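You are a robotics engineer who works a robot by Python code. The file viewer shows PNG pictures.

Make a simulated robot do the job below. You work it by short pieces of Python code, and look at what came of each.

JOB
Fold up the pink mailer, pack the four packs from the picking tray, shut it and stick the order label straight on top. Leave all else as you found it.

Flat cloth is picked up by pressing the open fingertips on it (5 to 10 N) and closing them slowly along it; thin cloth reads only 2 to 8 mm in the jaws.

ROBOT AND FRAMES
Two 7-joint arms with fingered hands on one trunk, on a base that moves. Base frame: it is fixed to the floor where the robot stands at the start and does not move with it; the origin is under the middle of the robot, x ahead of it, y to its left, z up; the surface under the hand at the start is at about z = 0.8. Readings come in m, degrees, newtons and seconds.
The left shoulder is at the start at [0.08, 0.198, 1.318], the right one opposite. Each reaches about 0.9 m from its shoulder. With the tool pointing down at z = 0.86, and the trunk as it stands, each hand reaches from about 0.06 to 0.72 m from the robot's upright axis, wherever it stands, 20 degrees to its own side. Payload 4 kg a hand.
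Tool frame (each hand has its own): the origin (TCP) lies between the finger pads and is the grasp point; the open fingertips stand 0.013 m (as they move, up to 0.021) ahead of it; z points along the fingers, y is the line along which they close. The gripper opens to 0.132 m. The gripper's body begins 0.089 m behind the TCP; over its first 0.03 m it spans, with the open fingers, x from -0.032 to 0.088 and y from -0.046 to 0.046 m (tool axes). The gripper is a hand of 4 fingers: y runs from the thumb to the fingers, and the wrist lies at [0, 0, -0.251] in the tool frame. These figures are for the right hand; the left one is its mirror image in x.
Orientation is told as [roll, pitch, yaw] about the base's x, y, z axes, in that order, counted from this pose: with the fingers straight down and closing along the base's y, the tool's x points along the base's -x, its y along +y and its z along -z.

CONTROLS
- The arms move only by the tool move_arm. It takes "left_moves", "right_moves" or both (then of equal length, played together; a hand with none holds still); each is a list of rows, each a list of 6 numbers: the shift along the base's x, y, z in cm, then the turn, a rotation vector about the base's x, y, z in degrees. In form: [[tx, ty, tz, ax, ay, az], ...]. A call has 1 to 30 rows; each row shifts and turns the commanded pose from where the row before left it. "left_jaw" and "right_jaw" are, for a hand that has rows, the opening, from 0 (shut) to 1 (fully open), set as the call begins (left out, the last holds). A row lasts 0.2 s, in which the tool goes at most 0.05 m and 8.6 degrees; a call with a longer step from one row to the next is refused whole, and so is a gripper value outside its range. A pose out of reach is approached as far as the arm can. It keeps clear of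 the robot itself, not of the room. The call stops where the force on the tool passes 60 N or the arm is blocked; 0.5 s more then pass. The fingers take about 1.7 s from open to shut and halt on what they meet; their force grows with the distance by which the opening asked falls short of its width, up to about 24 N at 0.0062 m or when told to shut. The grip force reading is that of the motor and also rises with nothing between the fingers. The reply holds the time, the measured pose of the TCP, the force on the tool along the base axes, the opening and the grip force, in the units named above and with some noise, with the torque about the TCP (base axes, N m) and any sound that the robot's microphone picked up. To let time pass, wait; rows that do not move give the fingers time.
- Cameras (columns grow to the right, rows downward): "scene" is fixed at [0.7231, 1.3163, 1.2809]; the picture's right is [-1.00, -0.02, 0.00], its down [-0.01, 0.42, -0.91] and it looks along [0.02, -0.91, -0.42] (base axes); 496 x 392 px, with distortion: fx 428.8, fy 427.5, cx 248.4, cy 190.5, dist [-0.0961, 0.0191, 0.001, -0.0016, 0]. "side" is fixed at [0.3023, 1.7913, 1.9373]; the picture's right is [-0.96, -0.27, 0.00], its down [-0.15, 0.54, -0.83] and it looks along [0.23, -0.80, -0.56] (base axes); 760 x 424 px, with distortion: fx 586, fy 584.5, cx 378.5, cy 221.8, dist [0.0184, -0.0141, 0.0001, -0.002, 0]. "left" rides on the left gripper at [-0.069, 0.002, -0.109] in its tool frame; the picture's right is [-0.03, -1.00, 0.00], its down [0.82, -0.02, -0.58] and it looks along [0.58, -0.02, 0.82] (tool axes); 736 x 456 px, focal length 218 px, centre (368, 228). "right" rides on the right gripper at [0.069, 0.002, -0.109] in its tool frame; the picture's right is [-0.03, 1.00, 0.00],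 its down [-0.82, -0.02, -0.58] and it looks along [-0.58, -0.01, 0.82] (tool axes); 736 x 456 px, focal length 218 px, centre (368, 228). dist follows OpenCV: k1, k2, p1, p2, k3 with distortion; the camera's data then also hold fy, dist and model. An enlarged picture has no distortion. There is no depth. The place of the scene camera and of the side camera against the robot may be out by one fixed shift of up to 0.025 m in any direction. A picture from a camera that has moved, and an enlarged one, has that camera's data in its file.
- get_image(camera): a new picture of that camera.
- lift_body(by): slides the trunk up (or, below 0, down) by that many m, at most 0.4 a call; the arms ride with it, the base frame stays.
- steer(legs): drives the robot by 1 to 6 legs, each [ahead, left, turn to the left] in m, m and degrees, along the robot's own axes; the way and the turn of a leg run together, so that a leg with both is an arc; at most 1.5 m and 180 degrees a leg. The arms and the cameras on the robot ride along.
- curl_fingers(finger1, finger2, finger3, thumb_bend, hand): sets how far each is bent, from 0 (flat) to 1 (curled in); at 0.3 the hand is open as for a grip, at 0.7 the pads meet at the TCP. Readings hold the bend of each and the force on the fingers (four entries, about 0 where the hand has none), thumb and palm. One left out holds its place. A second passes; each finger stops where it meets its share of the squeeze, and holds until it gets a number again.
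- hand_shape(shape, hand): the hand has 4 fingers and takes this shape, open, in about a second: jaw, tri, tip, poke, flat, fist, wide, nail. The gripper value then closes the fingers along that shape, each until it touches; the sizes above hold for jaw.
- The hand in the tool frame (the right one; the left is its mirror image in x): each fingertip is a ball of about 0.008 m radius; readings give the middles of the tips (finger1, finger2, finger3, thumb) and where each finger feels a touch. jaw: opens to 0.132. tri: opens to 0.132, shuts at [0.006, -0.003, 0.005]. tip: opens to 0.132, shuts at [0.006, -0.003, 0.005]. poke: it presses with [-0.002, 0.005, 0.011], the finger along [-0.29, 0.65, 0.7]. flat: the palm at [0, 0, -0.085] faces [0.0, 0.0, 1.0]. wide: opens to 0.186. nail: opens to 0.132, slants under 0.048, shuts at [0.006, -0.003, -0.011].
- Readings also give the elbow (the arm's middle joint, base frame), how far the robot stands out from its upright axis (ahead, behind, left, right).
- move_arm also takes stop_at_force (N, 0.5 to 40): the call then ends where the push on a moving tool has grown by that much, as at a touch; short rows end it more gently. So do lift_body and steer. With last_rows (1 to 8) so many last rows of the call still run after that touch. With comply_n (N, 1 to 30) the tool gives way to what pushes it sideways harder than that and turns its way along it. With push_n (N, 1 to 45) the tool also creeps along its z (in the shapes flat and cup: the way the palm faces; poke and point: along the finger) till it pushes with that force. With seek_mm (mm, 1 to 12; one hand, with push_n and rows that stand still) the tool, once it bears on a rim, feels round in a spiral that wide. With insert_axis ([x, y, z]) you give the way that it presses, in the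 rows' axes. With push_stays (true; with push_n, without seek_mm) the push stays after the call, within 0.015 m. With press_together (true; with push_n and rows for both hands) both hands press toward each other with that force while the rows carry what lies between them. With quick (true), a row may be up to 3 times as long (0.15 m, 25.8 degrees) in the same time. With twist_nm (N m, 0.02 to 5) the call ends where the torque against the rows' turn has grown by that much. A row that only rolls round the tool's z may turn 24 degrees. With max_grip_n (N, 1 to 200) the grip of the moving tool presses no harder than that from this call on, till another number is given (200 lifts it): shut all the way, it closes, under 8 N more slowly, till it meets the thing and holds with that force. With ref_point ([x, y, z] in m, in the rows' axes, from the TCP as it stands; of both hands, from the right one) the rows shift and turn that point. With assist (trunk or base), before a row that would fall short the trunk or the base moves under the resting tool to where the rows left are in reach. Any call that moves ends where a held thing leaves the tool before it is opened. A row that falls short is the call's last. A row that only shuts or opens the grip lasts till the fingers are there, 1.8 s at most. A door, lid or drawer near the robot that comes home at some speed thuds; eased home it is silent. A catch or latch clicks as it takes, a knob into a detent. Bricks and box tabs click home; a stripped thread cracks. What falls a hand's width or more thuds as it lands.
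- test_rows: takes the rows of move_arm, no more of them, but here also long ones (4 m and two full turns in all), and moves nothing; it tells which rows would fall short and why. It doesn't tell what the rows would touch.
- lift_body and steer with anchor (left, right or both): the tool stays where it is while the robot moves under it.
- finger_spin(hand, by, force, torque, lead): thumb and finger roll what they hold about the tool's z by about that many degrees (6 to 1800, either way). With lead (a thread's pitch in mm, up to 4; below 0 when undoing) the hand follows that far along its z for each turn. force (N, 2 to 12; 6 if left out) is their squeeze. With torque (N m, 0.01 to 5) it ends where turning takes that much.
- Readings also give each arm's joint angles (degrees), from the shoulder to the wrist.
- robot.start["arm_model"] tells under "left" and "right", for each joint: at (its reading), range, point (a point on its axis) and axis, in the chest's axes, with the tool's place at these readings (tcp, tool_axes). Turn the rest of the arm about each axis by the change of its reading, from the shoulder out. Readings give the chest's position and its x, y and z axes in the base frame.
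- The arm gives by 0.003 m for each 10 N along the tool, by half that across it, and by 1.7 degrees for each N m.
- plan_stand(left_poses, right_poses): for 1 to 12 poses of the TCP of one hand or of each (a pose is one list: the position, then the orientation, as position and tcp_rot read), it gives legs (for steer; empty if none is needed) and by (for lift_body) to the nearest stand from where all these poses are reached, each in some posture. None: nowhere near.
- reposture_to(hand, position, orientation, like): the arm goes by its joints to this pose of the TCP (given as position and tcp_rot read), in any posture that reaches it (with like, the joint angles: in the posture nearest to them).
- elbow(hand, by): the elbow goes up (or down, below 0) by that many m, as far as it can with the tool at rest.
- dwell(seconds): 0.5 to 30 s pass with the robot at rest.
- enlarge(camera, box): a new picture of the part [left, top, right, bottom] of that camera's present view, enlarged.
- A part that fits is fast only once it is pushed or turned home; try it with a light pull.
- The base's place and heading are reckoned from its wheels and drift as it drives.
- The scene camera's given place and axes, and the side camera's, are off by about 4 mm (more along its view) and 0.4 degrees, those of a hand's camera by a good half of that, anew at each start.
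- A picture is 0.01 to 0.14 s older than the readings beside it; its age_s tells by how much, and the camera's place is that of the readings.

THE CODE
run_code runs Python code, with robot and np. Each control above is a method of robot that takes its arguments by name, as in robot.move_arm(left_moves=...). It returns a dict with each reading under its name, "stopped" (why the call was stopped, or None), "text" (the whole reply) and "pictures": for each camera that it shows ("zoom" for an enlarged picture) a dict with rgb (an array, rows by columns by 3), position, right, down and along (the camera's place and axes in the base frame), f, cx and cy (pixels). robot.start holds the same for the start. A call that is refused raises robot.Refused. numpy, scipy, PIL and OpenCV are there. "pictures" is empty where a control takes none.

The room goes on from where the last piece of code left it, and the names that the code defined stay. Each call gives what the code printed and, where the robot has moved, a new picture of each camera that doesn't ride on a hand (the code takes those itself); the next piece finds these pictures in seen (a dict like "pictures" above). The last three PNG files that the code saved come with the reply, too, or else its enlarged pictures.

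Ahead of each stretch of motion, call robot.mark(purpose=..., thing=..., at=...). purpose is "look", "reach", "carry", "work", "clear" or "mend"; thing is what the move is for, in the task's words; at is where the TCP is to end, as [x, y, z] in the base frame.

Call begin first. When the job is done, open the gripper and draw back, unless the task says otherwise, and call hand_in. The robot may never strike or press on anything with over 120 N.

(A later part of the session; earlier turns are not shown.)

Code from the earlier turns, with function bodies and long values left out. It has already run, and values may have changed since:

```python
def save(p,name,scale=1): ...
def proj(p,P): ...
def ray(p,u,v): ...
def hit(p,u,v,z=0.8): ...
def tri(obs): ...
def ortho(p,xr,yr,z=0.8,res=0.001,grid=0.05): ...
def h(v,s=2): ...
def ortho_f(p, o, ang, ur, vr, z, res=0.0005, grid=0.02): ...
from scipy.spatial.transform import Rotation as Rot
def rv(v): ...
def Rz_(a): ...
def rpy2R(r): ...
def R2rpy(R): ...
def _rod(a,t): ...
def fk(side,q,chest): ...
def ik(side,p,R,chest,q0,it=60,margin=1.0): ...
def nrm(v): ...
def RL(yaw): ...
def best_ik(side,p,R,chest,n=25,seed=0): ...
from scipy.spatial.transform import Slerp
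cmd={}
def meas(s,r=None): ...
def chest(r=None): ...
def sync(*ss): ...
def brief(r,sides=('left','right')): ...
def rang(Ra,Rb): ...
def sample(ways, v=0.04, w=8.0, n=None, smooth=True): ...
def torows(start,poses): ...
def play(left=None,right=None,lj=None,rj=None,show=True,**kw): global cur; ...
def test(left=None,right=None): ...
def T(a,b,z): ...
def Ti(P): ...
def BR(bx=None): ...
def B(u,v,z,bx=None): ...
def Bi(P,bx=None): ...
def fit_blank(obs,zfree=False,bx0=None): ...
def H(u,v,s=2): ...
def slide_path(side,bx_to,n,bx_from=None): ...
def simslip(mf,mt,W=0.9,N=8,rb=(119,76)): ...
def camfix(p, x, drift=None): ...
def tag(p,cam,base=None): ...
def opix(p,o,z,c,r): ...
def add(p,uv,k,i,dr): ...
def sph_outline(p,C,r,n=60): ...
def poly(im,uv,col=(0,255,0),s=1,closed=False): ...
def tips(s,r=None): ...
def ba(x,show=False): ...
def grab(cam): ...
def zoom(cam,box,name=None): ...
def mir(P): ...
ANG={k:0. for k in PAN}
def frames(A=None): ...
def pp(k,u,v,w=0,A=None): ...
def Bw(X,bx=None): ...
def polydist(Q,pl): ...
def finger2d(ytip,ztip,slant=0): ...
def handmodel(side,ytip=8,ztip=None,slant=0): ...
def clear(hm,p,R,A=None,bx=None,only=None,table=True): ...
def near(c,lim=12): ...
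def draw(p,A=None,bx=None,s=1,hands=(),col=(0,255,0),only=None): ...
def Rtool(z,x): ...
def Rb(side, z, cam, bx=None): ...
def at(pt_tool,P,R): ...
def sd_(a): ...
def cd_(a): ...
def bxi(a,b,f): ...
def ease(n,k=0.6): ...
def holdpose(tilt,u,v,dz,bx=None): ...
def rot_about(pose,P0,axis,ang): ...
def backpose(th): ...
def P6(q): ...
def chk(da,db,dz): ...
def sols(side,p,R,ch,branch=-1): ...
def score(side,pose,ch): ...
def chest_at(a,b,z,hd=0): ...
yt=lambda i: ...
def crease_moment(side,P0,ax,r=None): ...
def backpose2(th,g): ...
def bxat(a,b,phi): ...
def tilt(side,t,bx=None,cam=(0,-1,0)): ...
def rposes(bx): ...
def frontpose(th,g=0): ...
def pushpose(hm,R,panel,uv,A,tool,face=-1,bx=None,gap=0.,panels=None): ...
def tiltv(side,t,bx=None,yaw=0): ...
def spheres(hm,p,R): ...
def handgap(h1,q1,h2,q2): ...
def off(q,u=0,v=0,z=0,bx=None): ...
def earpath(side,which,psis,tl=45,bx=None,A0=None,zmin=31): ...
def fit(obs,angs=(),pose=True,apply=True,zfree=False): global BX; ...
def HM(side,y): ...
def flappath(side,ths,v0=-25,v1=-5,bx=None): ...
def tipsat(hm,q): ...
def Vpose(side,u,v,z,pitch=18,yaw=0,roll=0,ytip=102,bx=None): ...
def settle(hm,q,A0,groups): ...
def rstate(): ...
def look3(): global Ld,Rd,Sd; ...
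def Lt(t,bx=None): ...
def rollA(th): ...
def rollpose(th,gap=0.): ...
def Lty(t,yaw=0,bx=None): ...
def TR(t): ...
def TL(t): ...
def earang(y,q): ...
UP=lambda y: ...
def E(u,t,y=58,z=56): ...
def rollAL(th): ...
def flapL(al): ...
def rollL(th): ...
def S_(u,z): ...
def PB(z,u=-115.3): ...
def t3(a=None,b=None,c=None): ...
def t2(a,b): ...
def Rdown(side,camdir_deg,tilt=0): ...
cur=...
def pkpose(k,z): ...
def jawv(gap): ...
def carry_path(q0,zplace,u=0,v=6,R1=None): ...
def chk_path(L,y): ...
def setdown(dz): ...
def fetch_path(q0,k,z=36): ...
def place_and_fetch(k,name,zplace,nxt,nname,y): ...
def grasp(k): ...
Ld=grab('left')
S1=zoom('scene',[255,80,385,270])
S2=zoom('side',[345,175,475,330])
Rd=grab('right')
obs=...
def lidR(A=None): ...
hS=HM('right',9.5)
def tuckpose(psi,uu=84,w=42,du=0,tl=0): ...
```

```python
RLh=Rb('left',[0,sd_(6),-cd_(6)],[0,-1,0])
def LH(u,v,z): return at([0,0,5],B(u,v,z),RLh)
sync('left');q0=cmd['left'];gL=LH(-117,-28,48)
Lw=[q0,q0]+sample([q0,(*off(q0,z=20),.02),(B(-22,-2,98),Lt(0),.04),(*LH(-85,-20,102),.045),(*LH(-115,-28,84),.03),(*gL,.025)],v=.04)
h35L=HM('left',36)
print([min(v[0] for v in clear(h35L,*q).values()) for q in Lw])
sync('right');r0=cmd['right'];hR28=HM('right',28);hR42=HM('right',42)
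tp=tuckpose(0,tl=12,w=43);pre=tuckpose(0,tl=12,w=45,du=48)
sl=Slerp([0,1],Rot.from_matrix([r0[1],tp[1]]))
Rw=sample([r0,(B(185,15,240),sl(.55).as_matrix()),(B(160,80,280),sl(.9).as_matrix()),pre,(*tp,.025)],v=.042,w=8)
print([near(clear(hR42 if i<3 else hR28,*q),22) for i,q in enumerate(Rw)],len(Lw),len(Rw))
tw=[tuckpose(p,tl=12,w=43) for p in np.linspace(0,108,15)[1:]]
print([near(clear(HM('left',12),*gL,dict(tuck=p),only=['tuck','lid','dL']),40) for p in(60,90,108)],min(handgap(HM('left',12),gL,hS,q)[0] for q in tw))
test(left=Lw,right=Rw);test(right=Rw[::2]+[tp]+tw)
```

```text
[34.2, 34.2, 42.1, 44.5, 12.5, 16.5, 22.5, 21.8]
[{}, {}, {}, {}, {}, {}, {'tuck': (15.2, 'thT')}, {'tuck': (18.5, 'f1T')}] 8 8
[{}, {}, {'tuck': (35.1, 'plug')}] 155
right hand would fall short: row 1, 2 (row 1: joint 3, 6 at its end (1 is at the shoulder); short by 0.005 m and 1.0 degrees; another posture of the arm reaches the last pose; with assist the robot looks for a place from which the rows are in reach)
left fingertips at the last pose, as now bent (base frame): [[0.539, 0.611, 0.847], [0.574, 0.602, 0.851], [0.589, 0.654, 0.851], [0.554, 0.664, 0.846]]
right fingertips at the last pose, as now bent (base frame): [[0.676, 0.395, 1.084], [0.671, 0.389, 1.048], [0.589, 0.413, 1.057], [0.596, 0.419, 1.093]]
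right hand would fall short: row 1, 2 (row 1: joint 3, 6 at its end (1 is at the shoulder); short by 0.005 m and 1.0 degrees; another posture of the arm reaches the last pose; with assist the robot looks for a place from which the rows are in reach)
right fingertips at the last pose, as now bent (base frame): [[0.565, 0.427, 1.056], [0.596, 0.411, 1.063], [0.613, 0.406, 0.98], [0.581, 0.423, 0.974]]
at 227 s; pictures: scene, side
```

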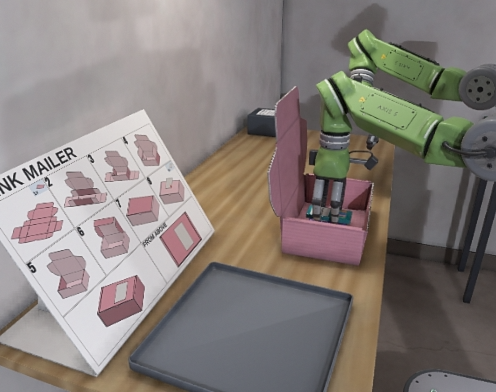

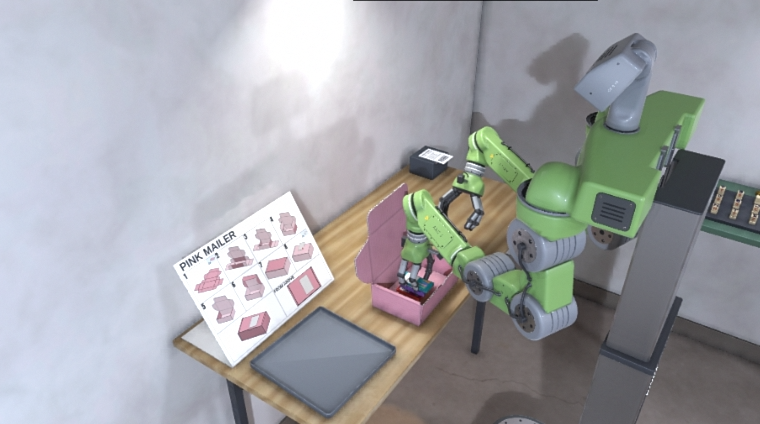

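```python
Rw=sample([r0,(B(183,10,180),sl(.55).as_matrix()),(B(170,55,255),sl(.9).as_matrix()),(*pre,.035),(*tp,.025)],v=.042,w=8)
cl=[min(v[0] for v in clear(hR42 if i<3 else hR28,*q).values()) for i,q in enumerate(Rw)];print(cl)
r=test(left=Lw,right=Rw)
if 'every row' in r['text'] and min(cl)>10:
    robot.mark(purpose='reach',thing='tuck flap of the pink mailer',at=[float(x) for x in tp[0]])
    play(left=Lw,right=Rw,lj=jawv(55),rj=jawv(40))
    print([np.round(Bi(t),1) for t in tips('left')],[np.round(Bi(t),1) for t in tips('right')])
    Ld=grab('left');Rd=grab('right')
    save(np.vstack([draw(Rd,s=1.5,only=['tuck','lid','dR'],hands=('right',)),draw(Ld,s=1.5,only=['oL','iL','front'],hands=('left',))]),'c.png')
    S1=zoom('scene',[255,70,385,270]);save(draw(S1,s=2,only=['tuck','oL'],hands=('left','right')),'a.png')
```

```text
[51.5, 42.6, 31.3, 31.7, 26.0, 31.0, 28.5, 15.6, 18.5]
every row is in reach
left fingertips at the last pose, as now bent (base frame): [[0.539, 0.611, 0.847], [0.574, 0.602, 0.851], [0.589, 0.654, 0.851], [0.554, 0.664, 0.846]]
right fingertips at the last pose, as now bent (base frame): [[0.676, 0.395, 1.084], [0.671, 0.389, 1.049], [0.59, 0.413, 1.057], [0.596, 0.419, 1.093]]
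t=229.7 stopped=None
 left p=[0.5634, 0.6349, 0.8544] rot=[-0.1, 5.8, 163.6] F=[0.9, 0.2, 0.4] M=[0.0, 0.0, 0.03] gap=0.055 fingerF=[0.1, 0.1, 0.0, 0.1, 0.0, 0.0] q=[-13, -36, 82, 62, 44, -129, -29]
 right p=[0.6314, 0.3968, 1.0726] rot=[-26.3, 76.6, -132.2] F=[-0.4, 0.4, -0.5] M=[0.03, 0.02, -0.04] gap=0.041 fingerF=[0.0, 0.0, 0.1, 0.1, 0.0, 0.1] q=[15, 19, 64, 14, 133, -139, 63]
  left joints allow a turn about the tool's z of: [170.0, -200.0]
  right joints allow a turn about the tool's z of: [110.0, -250.0]
  err left [0.7 3.  1.9] mm 0.2 deg
  err right [ 0.1 -0.4  1.9] mm 0.2 deg
[array([-84.1, -46. ,  47.6]), array([-85.6, -11. ,  51.3]), array([-155.1,  -10.7,   50.9]), array([-154.2,  -47.1,   47.6])] [array([ 81. , 133.6, 286.9]), array([ 87.7, 129.2, 251.5]), array([ 87.4,  73.4, 257.7]), array([ 79.9,  77.5, 293.4])]
at 230 s; pictures: scene, side, c.png, a.png
```

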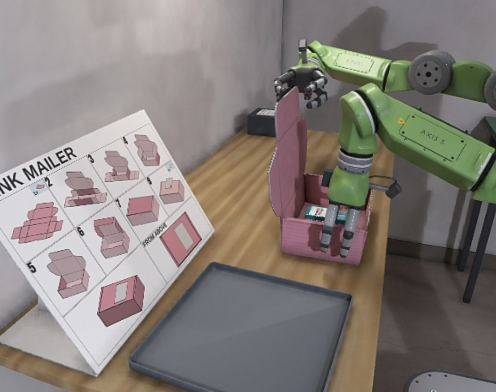

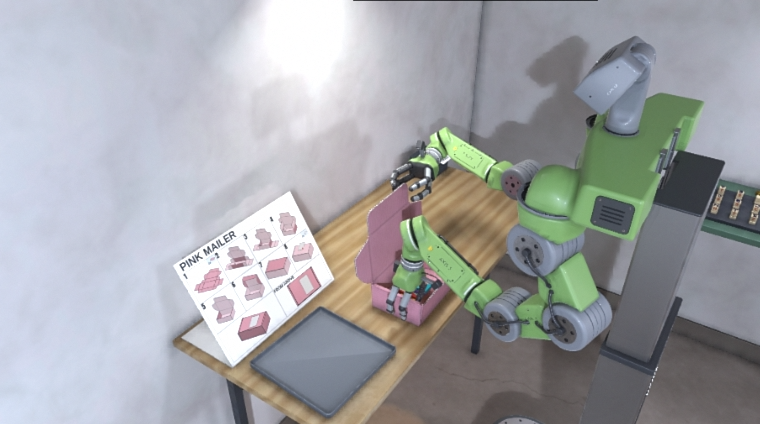

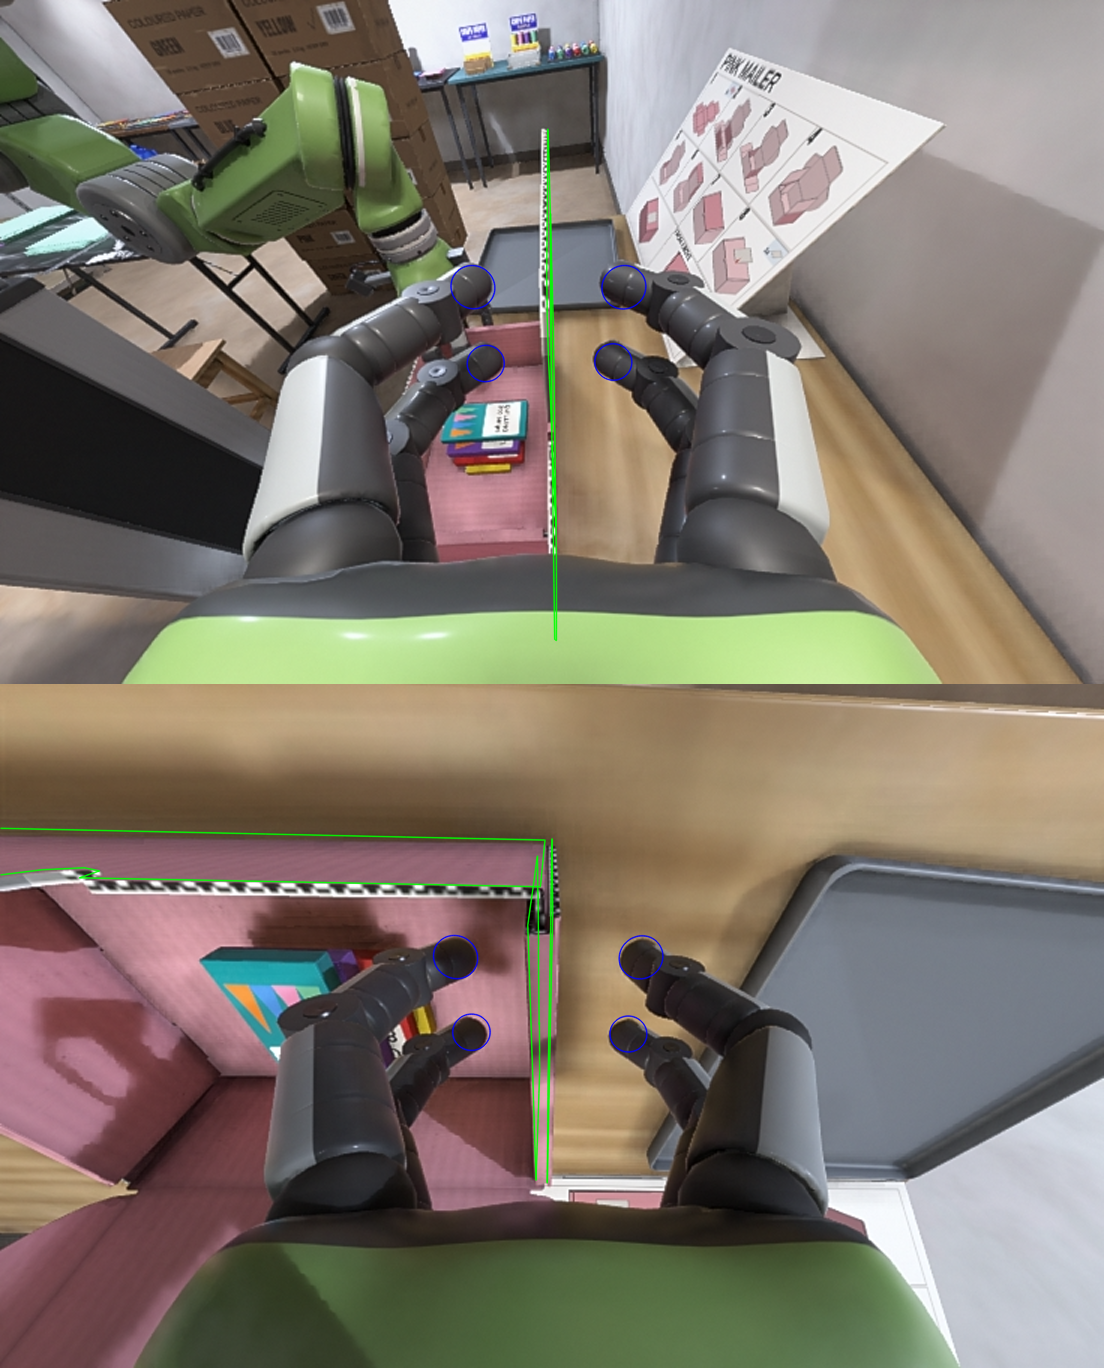

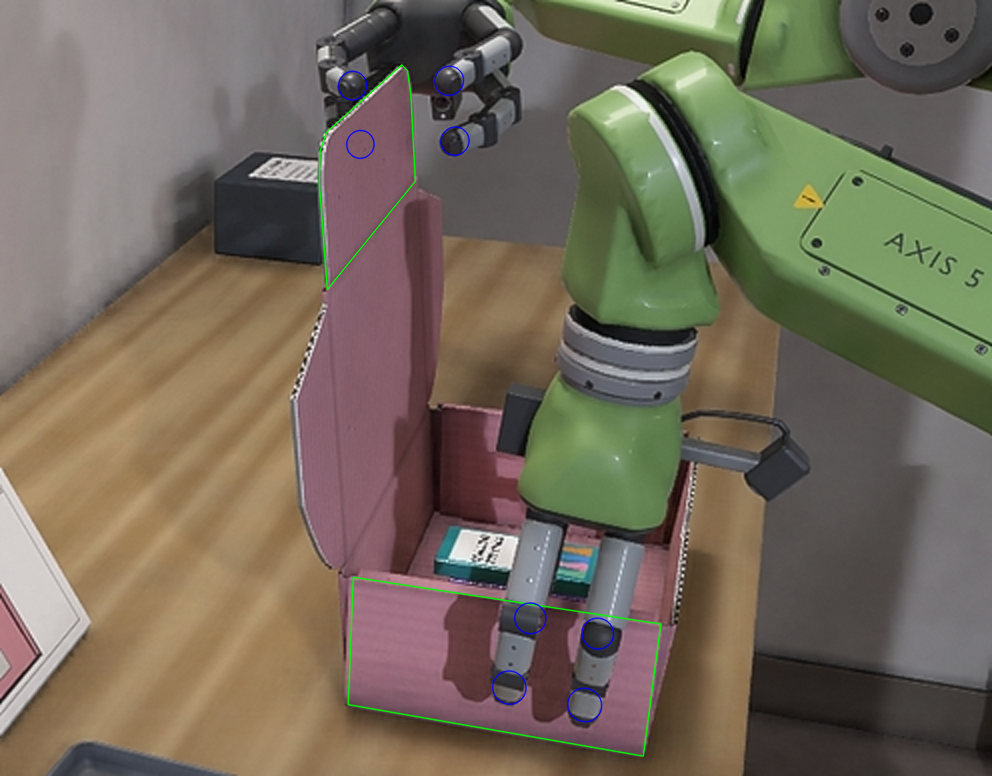

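```python
gL2=off(gL,u=1.5);cz=np.array([0,0,-.002])
tp2=(tuckpose(0,tl=12,w=42)[0]+cz,tp[1])
play(left=[gL2]*7,right=[tp2]*7,lj=0,rj=0,max_grip_n=200,show=False);print(cur['left_finger forces'],cur['right_finger forces'],cur['right_finger_gap'])
play(left=[off(gL2,z=-3),off(gL2,z=-6.5)]);print(cur['right_finger forces'],cur['right_wrist_force'],[np.round(Bi(t),1) for t in tips('right')])
if min(cur['right_finger forces'][i] for i in(0,1,2,4))>8:
    tw=[(q[0]+cz,q[1]) for q in(tuckpose(p,tl=12,w=42) for p in np.linspace(0,108,15)[1:])]
    robot.mark(purpose='work',thing='tuck flap of the pink mailer',at=[float(x) for x in tw[-1][0]])
    play(right=tw);print(cur['left_wrist_force'],[np.round(Bi(t),1) for t in tips('right')])
    S1=zoom('scene',[255,70,385,270]);save(draw(S1,dict(tuck=108),s=2,only=['tuck','oL','lid'],hands=('left','right')),'a.png')
```

```text
[0.1, 0.0, 0.1, 0.0, 0.9, 0.0] [0.5, 0.8, 1.4, 0.1, 0.1, 0.0] 0.0013
t=232.5 stopped=None
 left p=[0.5624, 0.6305, 0.8477] rot=[-0.1, 5.8, 163.6] F=[-0.7, -1.2, -0.6] M=[0.0, -0.01, -0.01] gap=0.007 fingerF=[14.2, 14.7, 13.5, 0.0, 14.7, 0.0] q=[-14, -36, 82, 62, 44, -128, -29]
  left_touch: [[-0.0179, 0.0062, 0.0048], [0.0178, 0.0055, 0.0049], [0.018, -0.0042, 0.0042], [-0.0179, -0.0045, 0.0033]]
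  right_touch: [[0.0178, 0.0028, 0.0041], [-0.0177, 0.0035, 0.0045], [-0.0181, 0.0001, 0.0043], [0.0185, -0.0005, 0.003]]
  left joints allow a turn about the tool's z of: [170.0, -200.0]
  err left [0.1 0.1 1.7] mm 0.2 deg
[20.2, 20.7, 22.0, 0.0, 19.3, 0.0] [0.2, 2.2, 0.3] [array([ 80.5, 113.6, 287.5]), array([ 88.6, 110.2, 252.1]), array([ 88.1,  97.8, 252.9]), array([ 81.4, 101. , 289.7])]
t=235.8 stopped=None
 right p=[0.5866, 0.4121, 1.0173] rot=[92.7, -11.8, -28.6] F=[-1.0, -0.1, 4.4] M=[0.08, 0.04, 0.13] gap=0.001 fingerF=[23.3, 22.3, 22.3, 0.0, 19.6, 0.0] q=[18, -6, 50, 52, 135, -121, -54]
  left_touch: [[-0.0189, 0.006, 0.004], [0.0181, 0.0048, 0.004], [0.0191, -0.0044, 0.004], [-0.0194, -0.003, 0.0044]]
  right_touch: [[0.0193, 0.0037, 0.004], [-0.0171, 0.0034, 0.0044], [-0.0192, 0.0004, 0.0051], [0.0185, 0.0006, 0.003]]
  right joints allow a turn about the tool's z of: [240.0, -120.0]
  err right [0.1 1.8 1.4] mm 0.2 deg
[0.8, -1.1, 0.6] [array([ 78.9,  38. , 221.7]), array([ 87.1,  72.7, 229.4]), array([ 86.1,  75.6, 216.7]), array([ 80.8,  39.1, 209.9])]
at 236 s; pictures: scene, side, a.png
```

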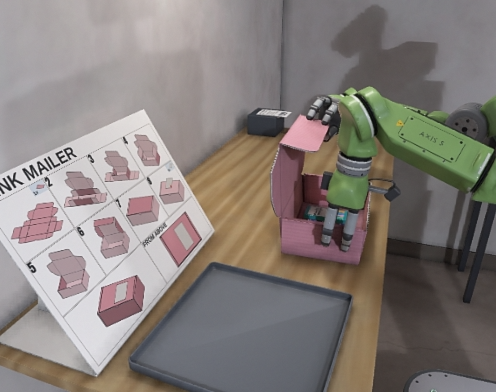

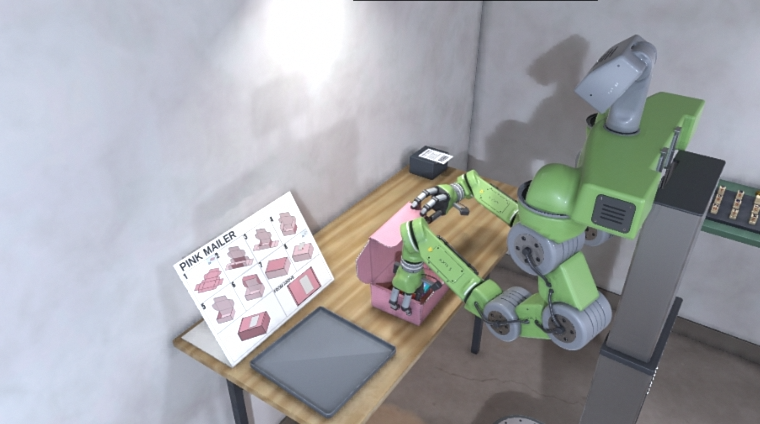

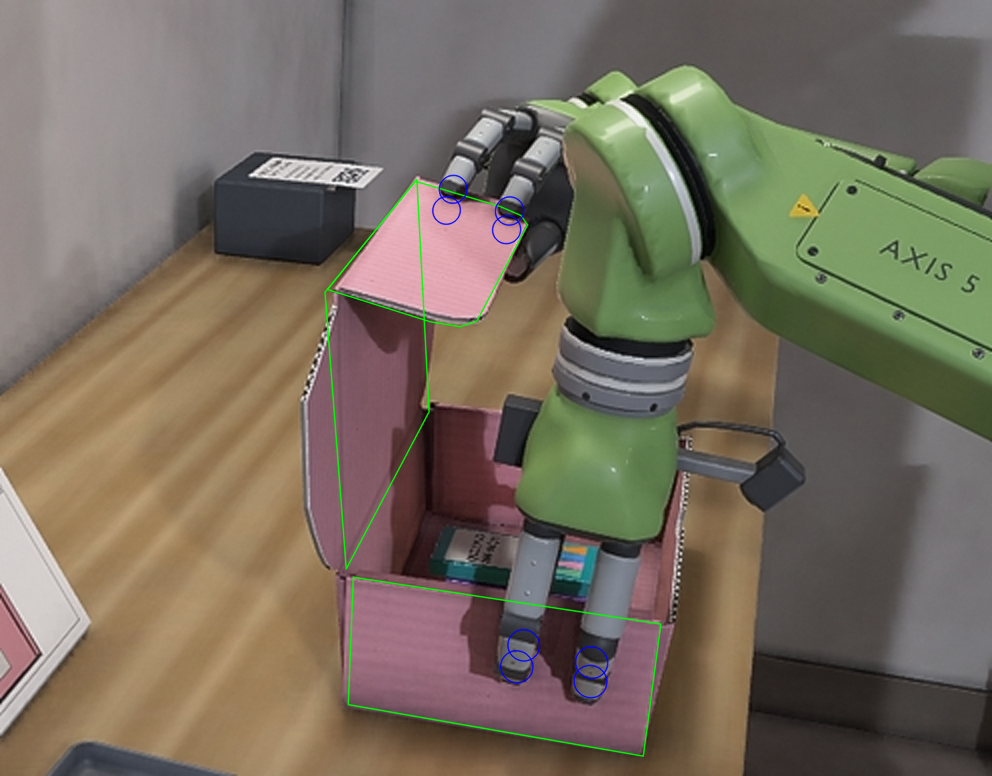

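```python
ANG.update(tuck=55)
def dustpose(side,psi,s=74,gap=0.):
    sg=1 if side=='right' else -1;nm='dR' if sg>0 else 'dL';R=tiltv(side,66);hm=HM(side,36)
    ys=-np.sign(R[:,1]@BR()[:,1]);w=np.interp(psi,[0,45,90,120,150],[60,57,51,51,54])
    return pushpose(hm,R,nm,(sg*(110+w),153+s),{nm:psi},[18*sg,36*ys,5],gap=gap)
h36=HM('right',36);psis=[0,10,22,35,50,65,80,95,110,124,137,148]
DRp=[dustpose('right',p) for p in psis]
for p,q in zip(psis,DRp):
    c=clear(h36,*q,dict(dR=p));print(p,np.round(Bi(q[0])),tipsat(h36,q)['thT'],near(c,14),handgap(HM('left',12),gL2,h36,q)[0],score('right',q,chest()))
print(np.round(pp('lid',60,227),1))
rel=[(q[0]+cz,q[1]) for q in(tuckpose(p,tl=12,w=42,du=d) for p,d in((100,0),(92,2),(84,8),(76,18),(68,32),(60,50)))]
start=off(DRp[0],v=9,u=2)
sl=Slerp([0,1],Rot.from_matrix([rel[-1][1],start[1]]))
go=sample([rel[-1],(B(185,112,245),sl(.45).as_matrix()),(B(195,150,190),sl(.85).as_matrix()),start],v=.035,w=8)
for q in rel: print('rel',near({k:v for k,v in clear(h36,*q).items() if k!='tuck'},15))
for q in go: print('go',np.round(Bi(q[0])),near(clear(h36,*q),20))
test(right=rel+go+DRp)
```

```text
0 [182. 139. 136.] [170, 103, 150] {'dR': (-0.0, 'thd')} 257 23
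10 [182. 127. 137.] [170, 91, 151] {'dR': (-0.0, 'thd')} 253 23
22 [180. 114. 138.] [168, 78, 153] {'dR': (0.0, 'thT')} 246 21
35 [175. 102. 140.] [163, 66, 154] {'dR': (0.0, 'thT')} 237 20
50 [165.  90. 141.] [153, 54, 155] {'dR': (-0.0, 'thT')} 225 19
65 [153.  82. 142.] [142, 46, 156] {'dR': (-0.0, 'thT')} 211 19
80 [140.  77. 142.] [128, 41, 157] {'dR': (-0.0, 'thT')} 197 21
95 [127.  75. 142.] [115, 39, 157] {'dR': (-0.0, 'thT'), 'lid': (11.1, 'f1T')} 184 23
110 [113.  76. 142.] [101, 40, 157] {'dR': (-0.0, 'thT'), 'lid': (10.9, 'f1T')} 171 25
124 [101.  79. 142.] [89, 43, 156] {'dR': (-0.0, 'thT')} 160 26
137 [ 90.  84. 141.] [78, 48, 156] {'dR': (0.0, 'thT')} 151 29
148 [ 81.  90. 141.] [69, 54, 155] {'dR': (-0.0, 'thT')} 146 31
[ 60.   90.8 151.3]
rel {'lid': (8.1, 'f3T'), 'dR': (10.4, 'f3m')}
rel {'lid': (13.4, 'f3T')}
rel {}
rel {}
rel {}
rel {}
go [157.  79. 250.] {'dR': (19.6, 'f3T')}
go [172.  94. 249.] {'dR': (12.1, 'f3T')}
go [183. 108. 246.] {'dR': (8.5, 'f3T')}
go [189. 122. 239.] {'dR': (8.7, 'f3T')}
go [193. 138. 221.] {'dR': (14.0, 'f3T')}
go [195. 149. 197.] {'dR': (9.3, 'thT')}
go [193. 150. 170.] {'dR': (9.7, 'thd')}
go [184. 148. 136.] {'dR': (9.1, 'thd')}
every row is in reach
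right fingertips at the last pose, as now bent (base frame): [[0.632, 0.418, 0.956], [0.628, 0.404, 0.923], [0.616, 0.409, 0.923], [0.621, 0.421, 0.957]]
at 236 s; pictures: scene, side
```

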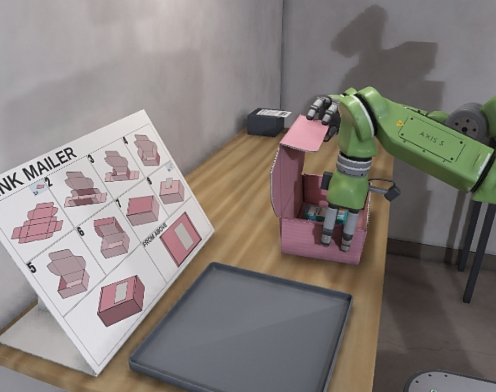

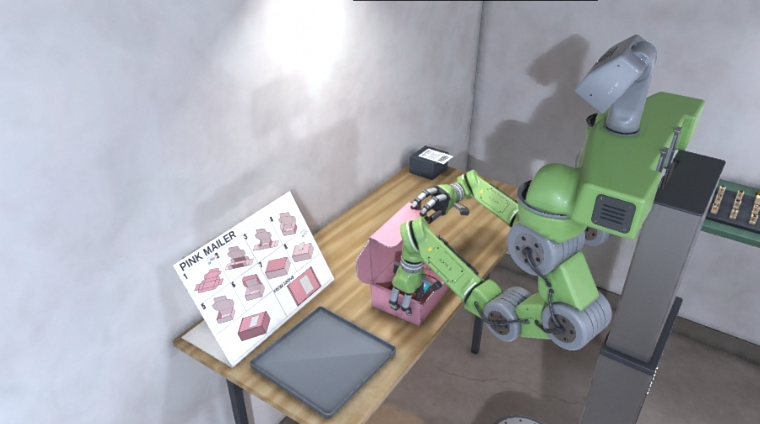

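```python
go=sample([rel[-1],(B(193,112,248),sl(.45).as_matrix()),(B(202,153,190),sl(.85).as_matrix()),start],v=.035,w=8)
robot.mark(purpose='reach',thing='right side flap of the lid',at=[float(x) for x in start[0]])
l0=cmd['left']
play(left=[off(l0,z=-2.5),off(l0,z=-5),off(l0,z=-7)],right=rel+go,rj=jawv(55))
print([np.round(Bi(t),1) for t in tips('right')],cur['right_fingertips'])
Rd=grab('right');save(draw(Rd,s=2,only=['tuck','lid','dR'],hands=('right',)),'c.png')
S1=zoom('scene',[255,70,385,270]);save(draw(S1,s=2,only=['tuck','oL','lid'],hands=('left','right')),'a.png')
```

```text
t=239.6 stopped=None
 left p=[0.5638, 0.6311, 0.8467] rot=[-0.1, 6.1, 163.6] F=[-4.8, 3.0, 13.4] M=[-0.03, 0.08, 0.02] gap=0.007 fingerF=[23.8, 21.5, 22.4, 0.0, 24.4, 0.0] q=[-14, -35, 80, 61, 42, -125, -31]
 right p=[0.6491, 0.2955, 0.9381] rot=[0.4, 66.0, -106.0] F=[-0.2, -0.7, -0.1] M=[0.05, -0.02, 0.01] gap=0.055 fingerF=[0.1, 0.0, 0.1, 0.0, 0.0, 0.0] q=[20, 54, 11, 13, 109, -132, 28]
  left_touch: [[-0.0197, 0.0063, 0.0037], [0.018, 0.005, 0.0041], [0.0192, -0.0033, 0.0038], [-0.0189, -0.0029, 0.0038]]
  left joints allow a turn about the tool's z of: [150.0, -210.0]
  right joints allow a turn about the tool's z of: [160.0, -200.0]
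  err left [1.5 0.7 7.7] mm 0.1 deg
  err right [1.7 2.  3. ] mm 0.2 deg
[array([169.7, 184.5, 153.2]), array([183.9, 184.7, 120.2]), array([184.7, 114.3, 120.4]), array([169.3, 114. , 154. ])] [[0.018, 0.0355, 0.0049], [-0.0179, 0.0356, 0.0053], [-0.0179, -0.0348, 0.0044], [0.0191, -0.035, 0.0048]]
at 240 s; pictures: scene, side, c.png, a.png
```

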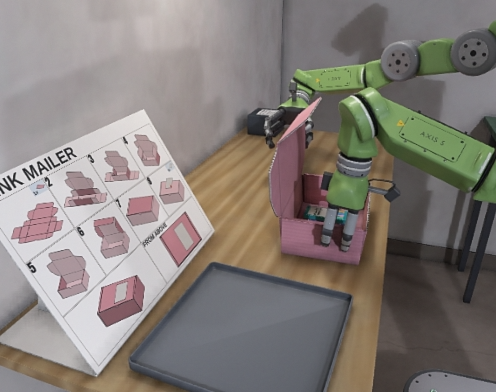

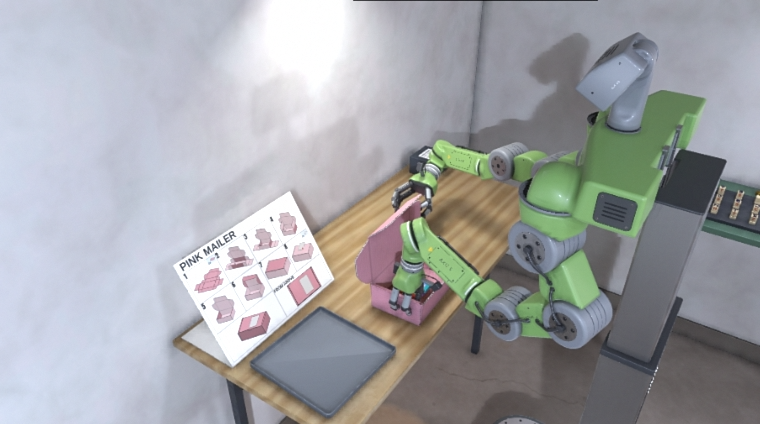

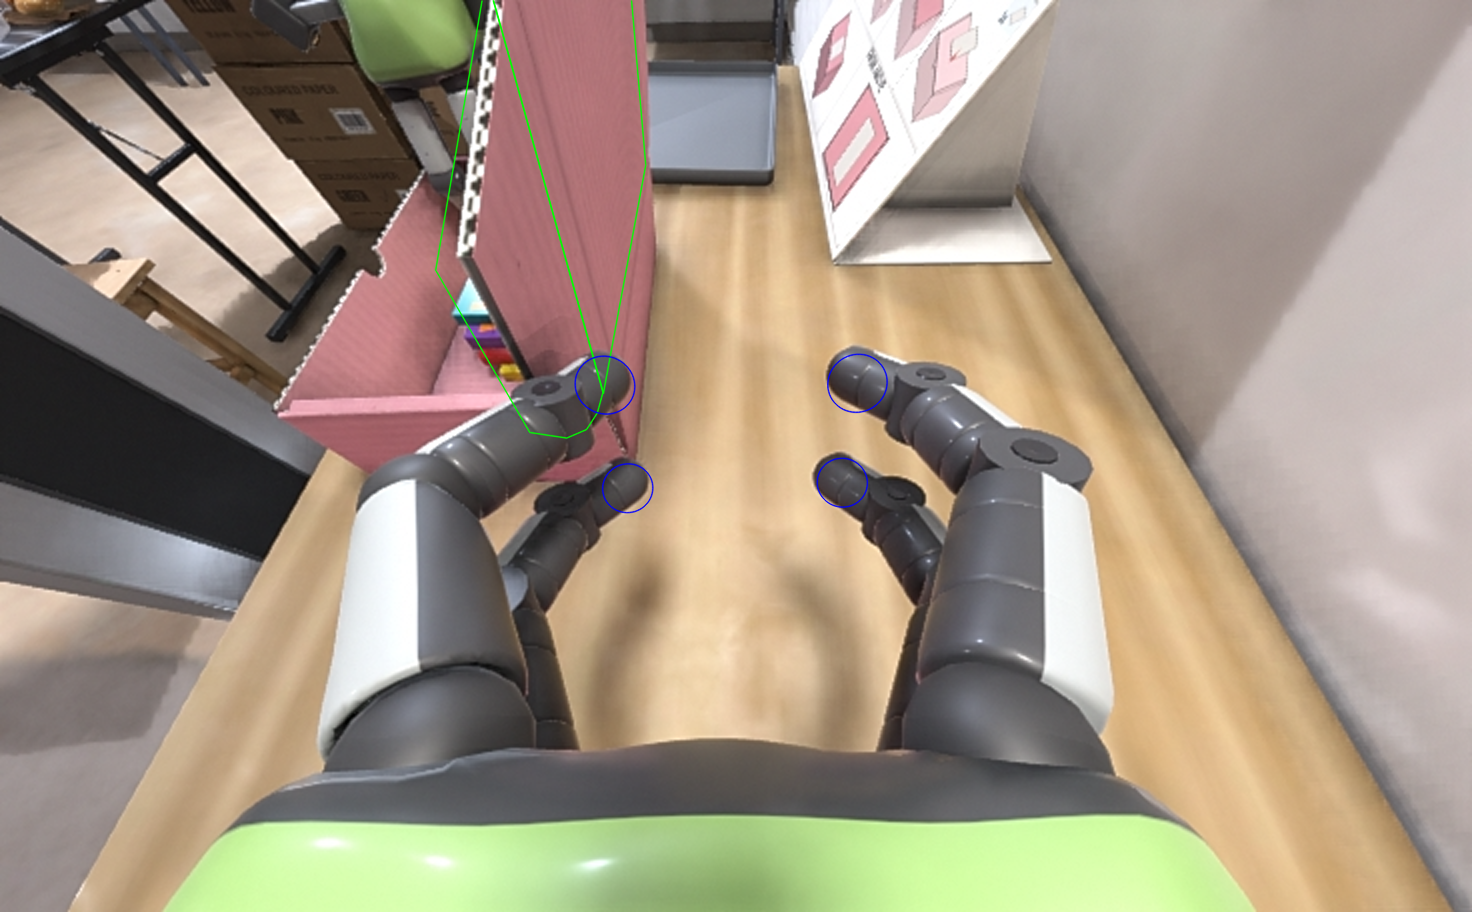

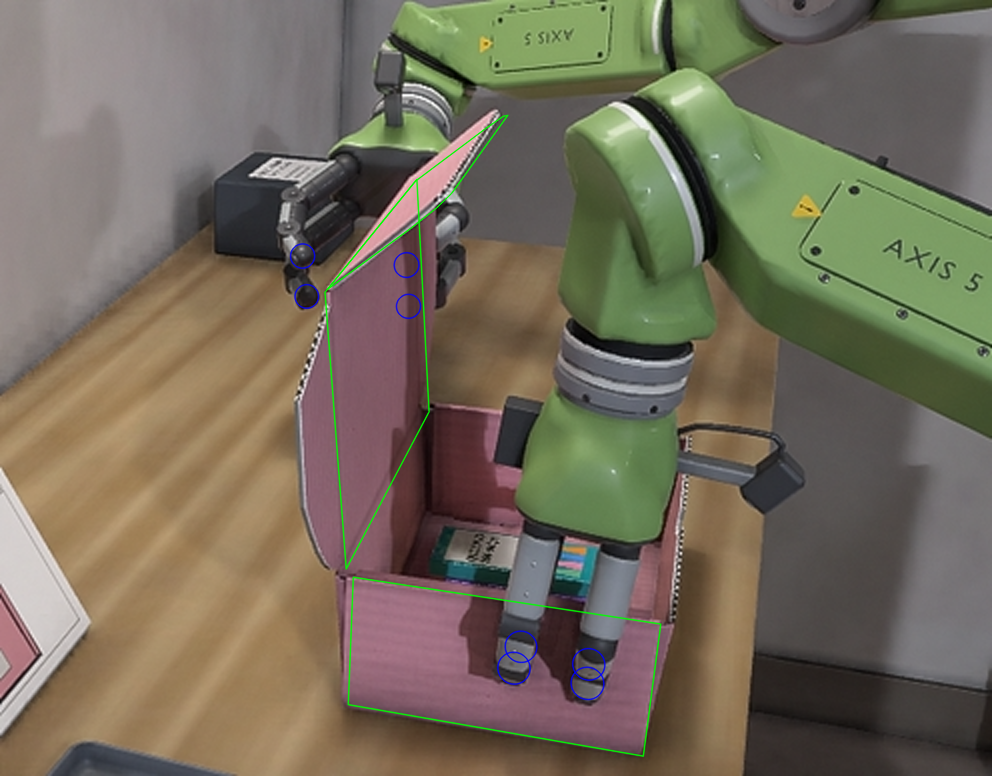

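```python
ANG.update(tuck=48)
DRc=[off(q,u=1.5,z=-3,v=2) for q in DRp]
robot.mark(purpose='work',thing='right side flap of the lid',at=[float(x) for x in DRc[-1][0]])
play(right=DRc[:6]);print(np.round(BR().T@cur['right_wrist_force'],1),np.round(BR().T@cur['left_wrist_force'],1),cur['left_moment'],[np.round(Bi(t),1) for t in tips('right')])
Rd=grab('right');save(draw(Rd,dict(dR=65),s=2,only=['lid','dR','oR'],hands=('right',)),'c.png')
S1=zoom('scene',[255,70,385,270]);save(draw(S1,dict(dR=65),s=2,only=['tuck','oL','lid','dR'],hands=('left','right')),'a.png')
```

```text
t=241.3 stopped=None
 right p=[0.5959, 0.3394, 0.9373] rot=[0.3, 66.0, -106.1] F=[0.8, -2.3, 0.2] M=[0.07, 0.0, 0.01] gap=0.055 fingerF=[0.0, 0.0, 0.0, 0.1, 2.8, 0.0] q=[20, 18, 49, 20, 118, -140, 43]
  left_touch: [[-0.0184, 0.0054, 0.0038], [0.0173, 0.005, 0.0044], [0.0178, -0.0051, 0.0043], [-0.0189, -0.0042, 0.0041]]
  right_touch: [None, None, None, [0.0229, -0.0377, 0.0151]]
  right joints allow a turn about the tool's z of: [140.0, -230.0]
  err right [ 1.9  0.1 -0.8] mm 0.1 deg
[2.  1.4 0.2] [-0.8 -4.2 13.6] [-0.03, 0.07, -0.11] [array([142.5, 121.1, 152.3]), array([156.7, 121.3, 119.4]), array([157.5,  50.9, 119.6]), array([142.2,  51.3, 152. ])]
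at 241 s; pictures: scene, side, c.png, a.png
```

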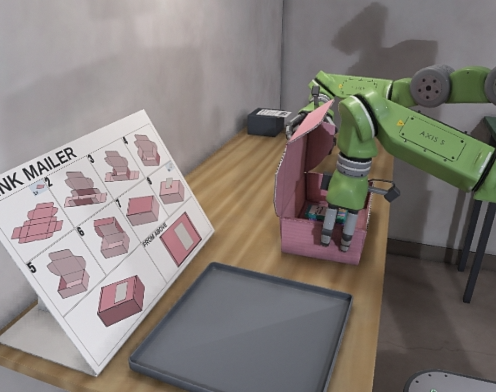

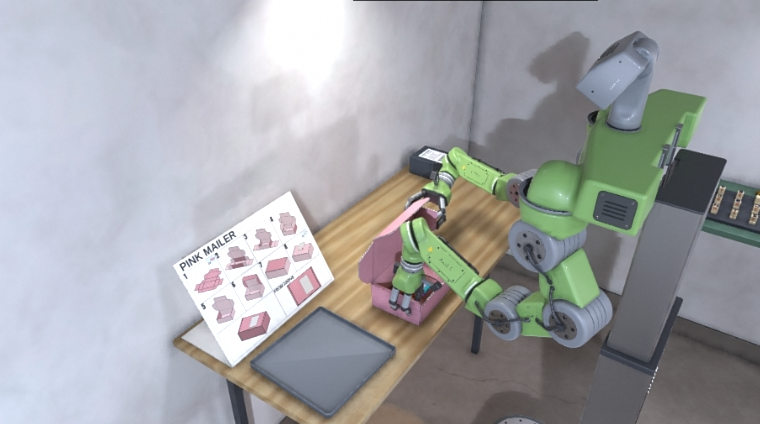

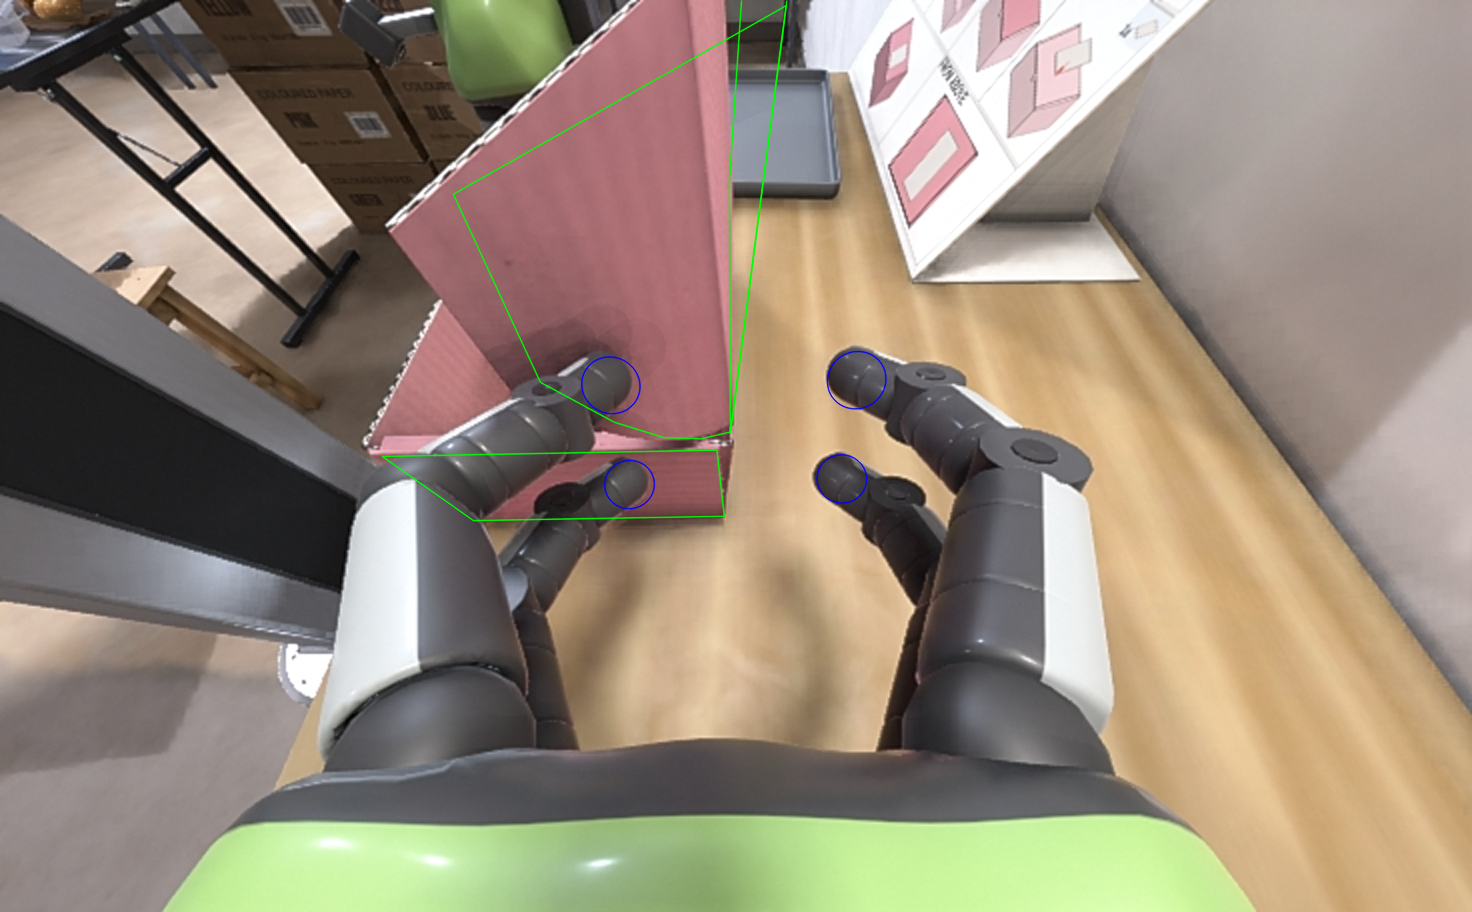

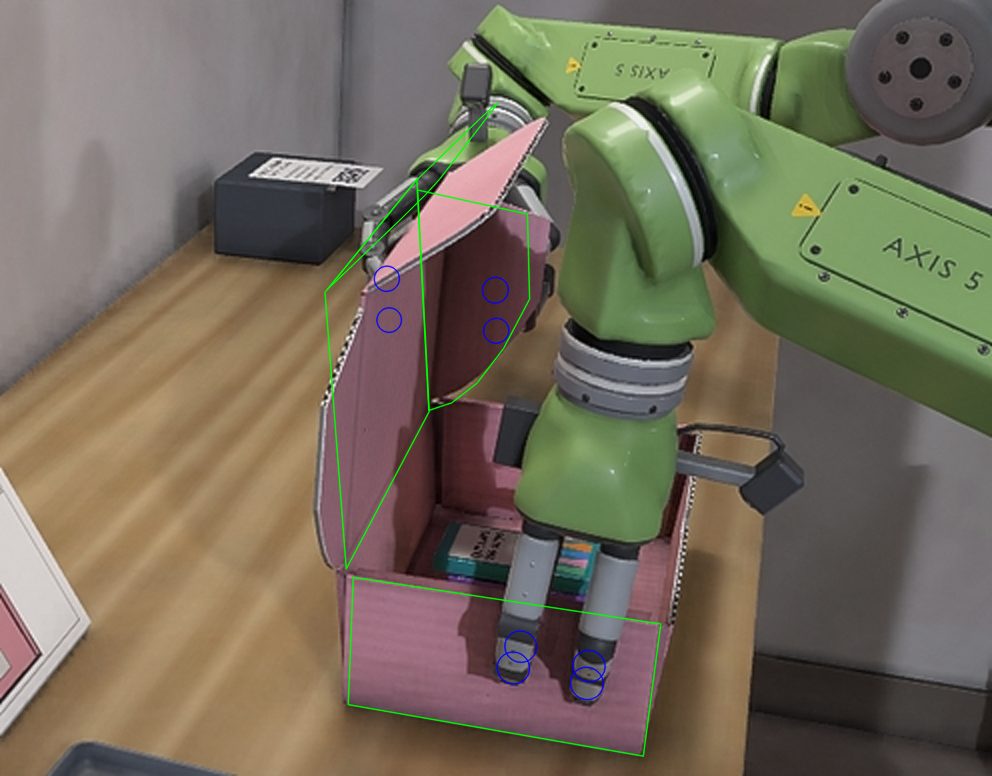

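```python
play(right=DRc[6:]);print(np.round(BR().T@cur['right_wrist_force'],1),np.round(BR().T@cur['left_wrist_force'],1),[np.round(Bi(t),1) for t in tips('right')])
Rd=grab('right');save(draw(Rd,dict(dR=148),s=2,only=['lid','dR','oR'],hands=('right',)),'c.png')
S1=zoom('scene',[255,70,385,270]);save(draw(S1,dict(dR=148),s=2,only=['tuck','oL','lid','dR'],hands=('left','right')),'a.png')
```

```text
t=243.0 stopped=None
 right p=[0.6227, 0.4083, 0.9389] rot=[0.4, 65.9, -105.8] F=[-0.6, -1.5, -0.1] M=[0.0, 0.01, 0.03] gap=0.056 fingerF=[0.0, 0.0, 0.0, 0.1, 1.3, 0.0] q=[12, 13, 51, 26, 112, -130, 41]
  left_touch: [[-0.0172, 0.0062, 0.0044], [0.0177, 0.005, 0.0042], [0.0177, -0.0038, 0.0036], [-0.0187, -0.0043, 0.0033]]
  right_touch: [None, None, None, [0.0184, -0.0305, 0.0086]]
  right joints allow a turn about the tool's z of: [140.0, -230.0]
  err right [0.1 2.2 1.7] mm 0.3 deg
[ 1.6 -0.2 -0.1] [-0.  -2.4 13.1] [array([ 68.7, 127.4, 153.9]), array([ 83. , 127.6, 121. ]), array([ 84. ,  57.2, 121.2]), array([ 68.8,  54.7, 152.9])]
at 243 s; pictures: scene, side, c.png, a.png
```

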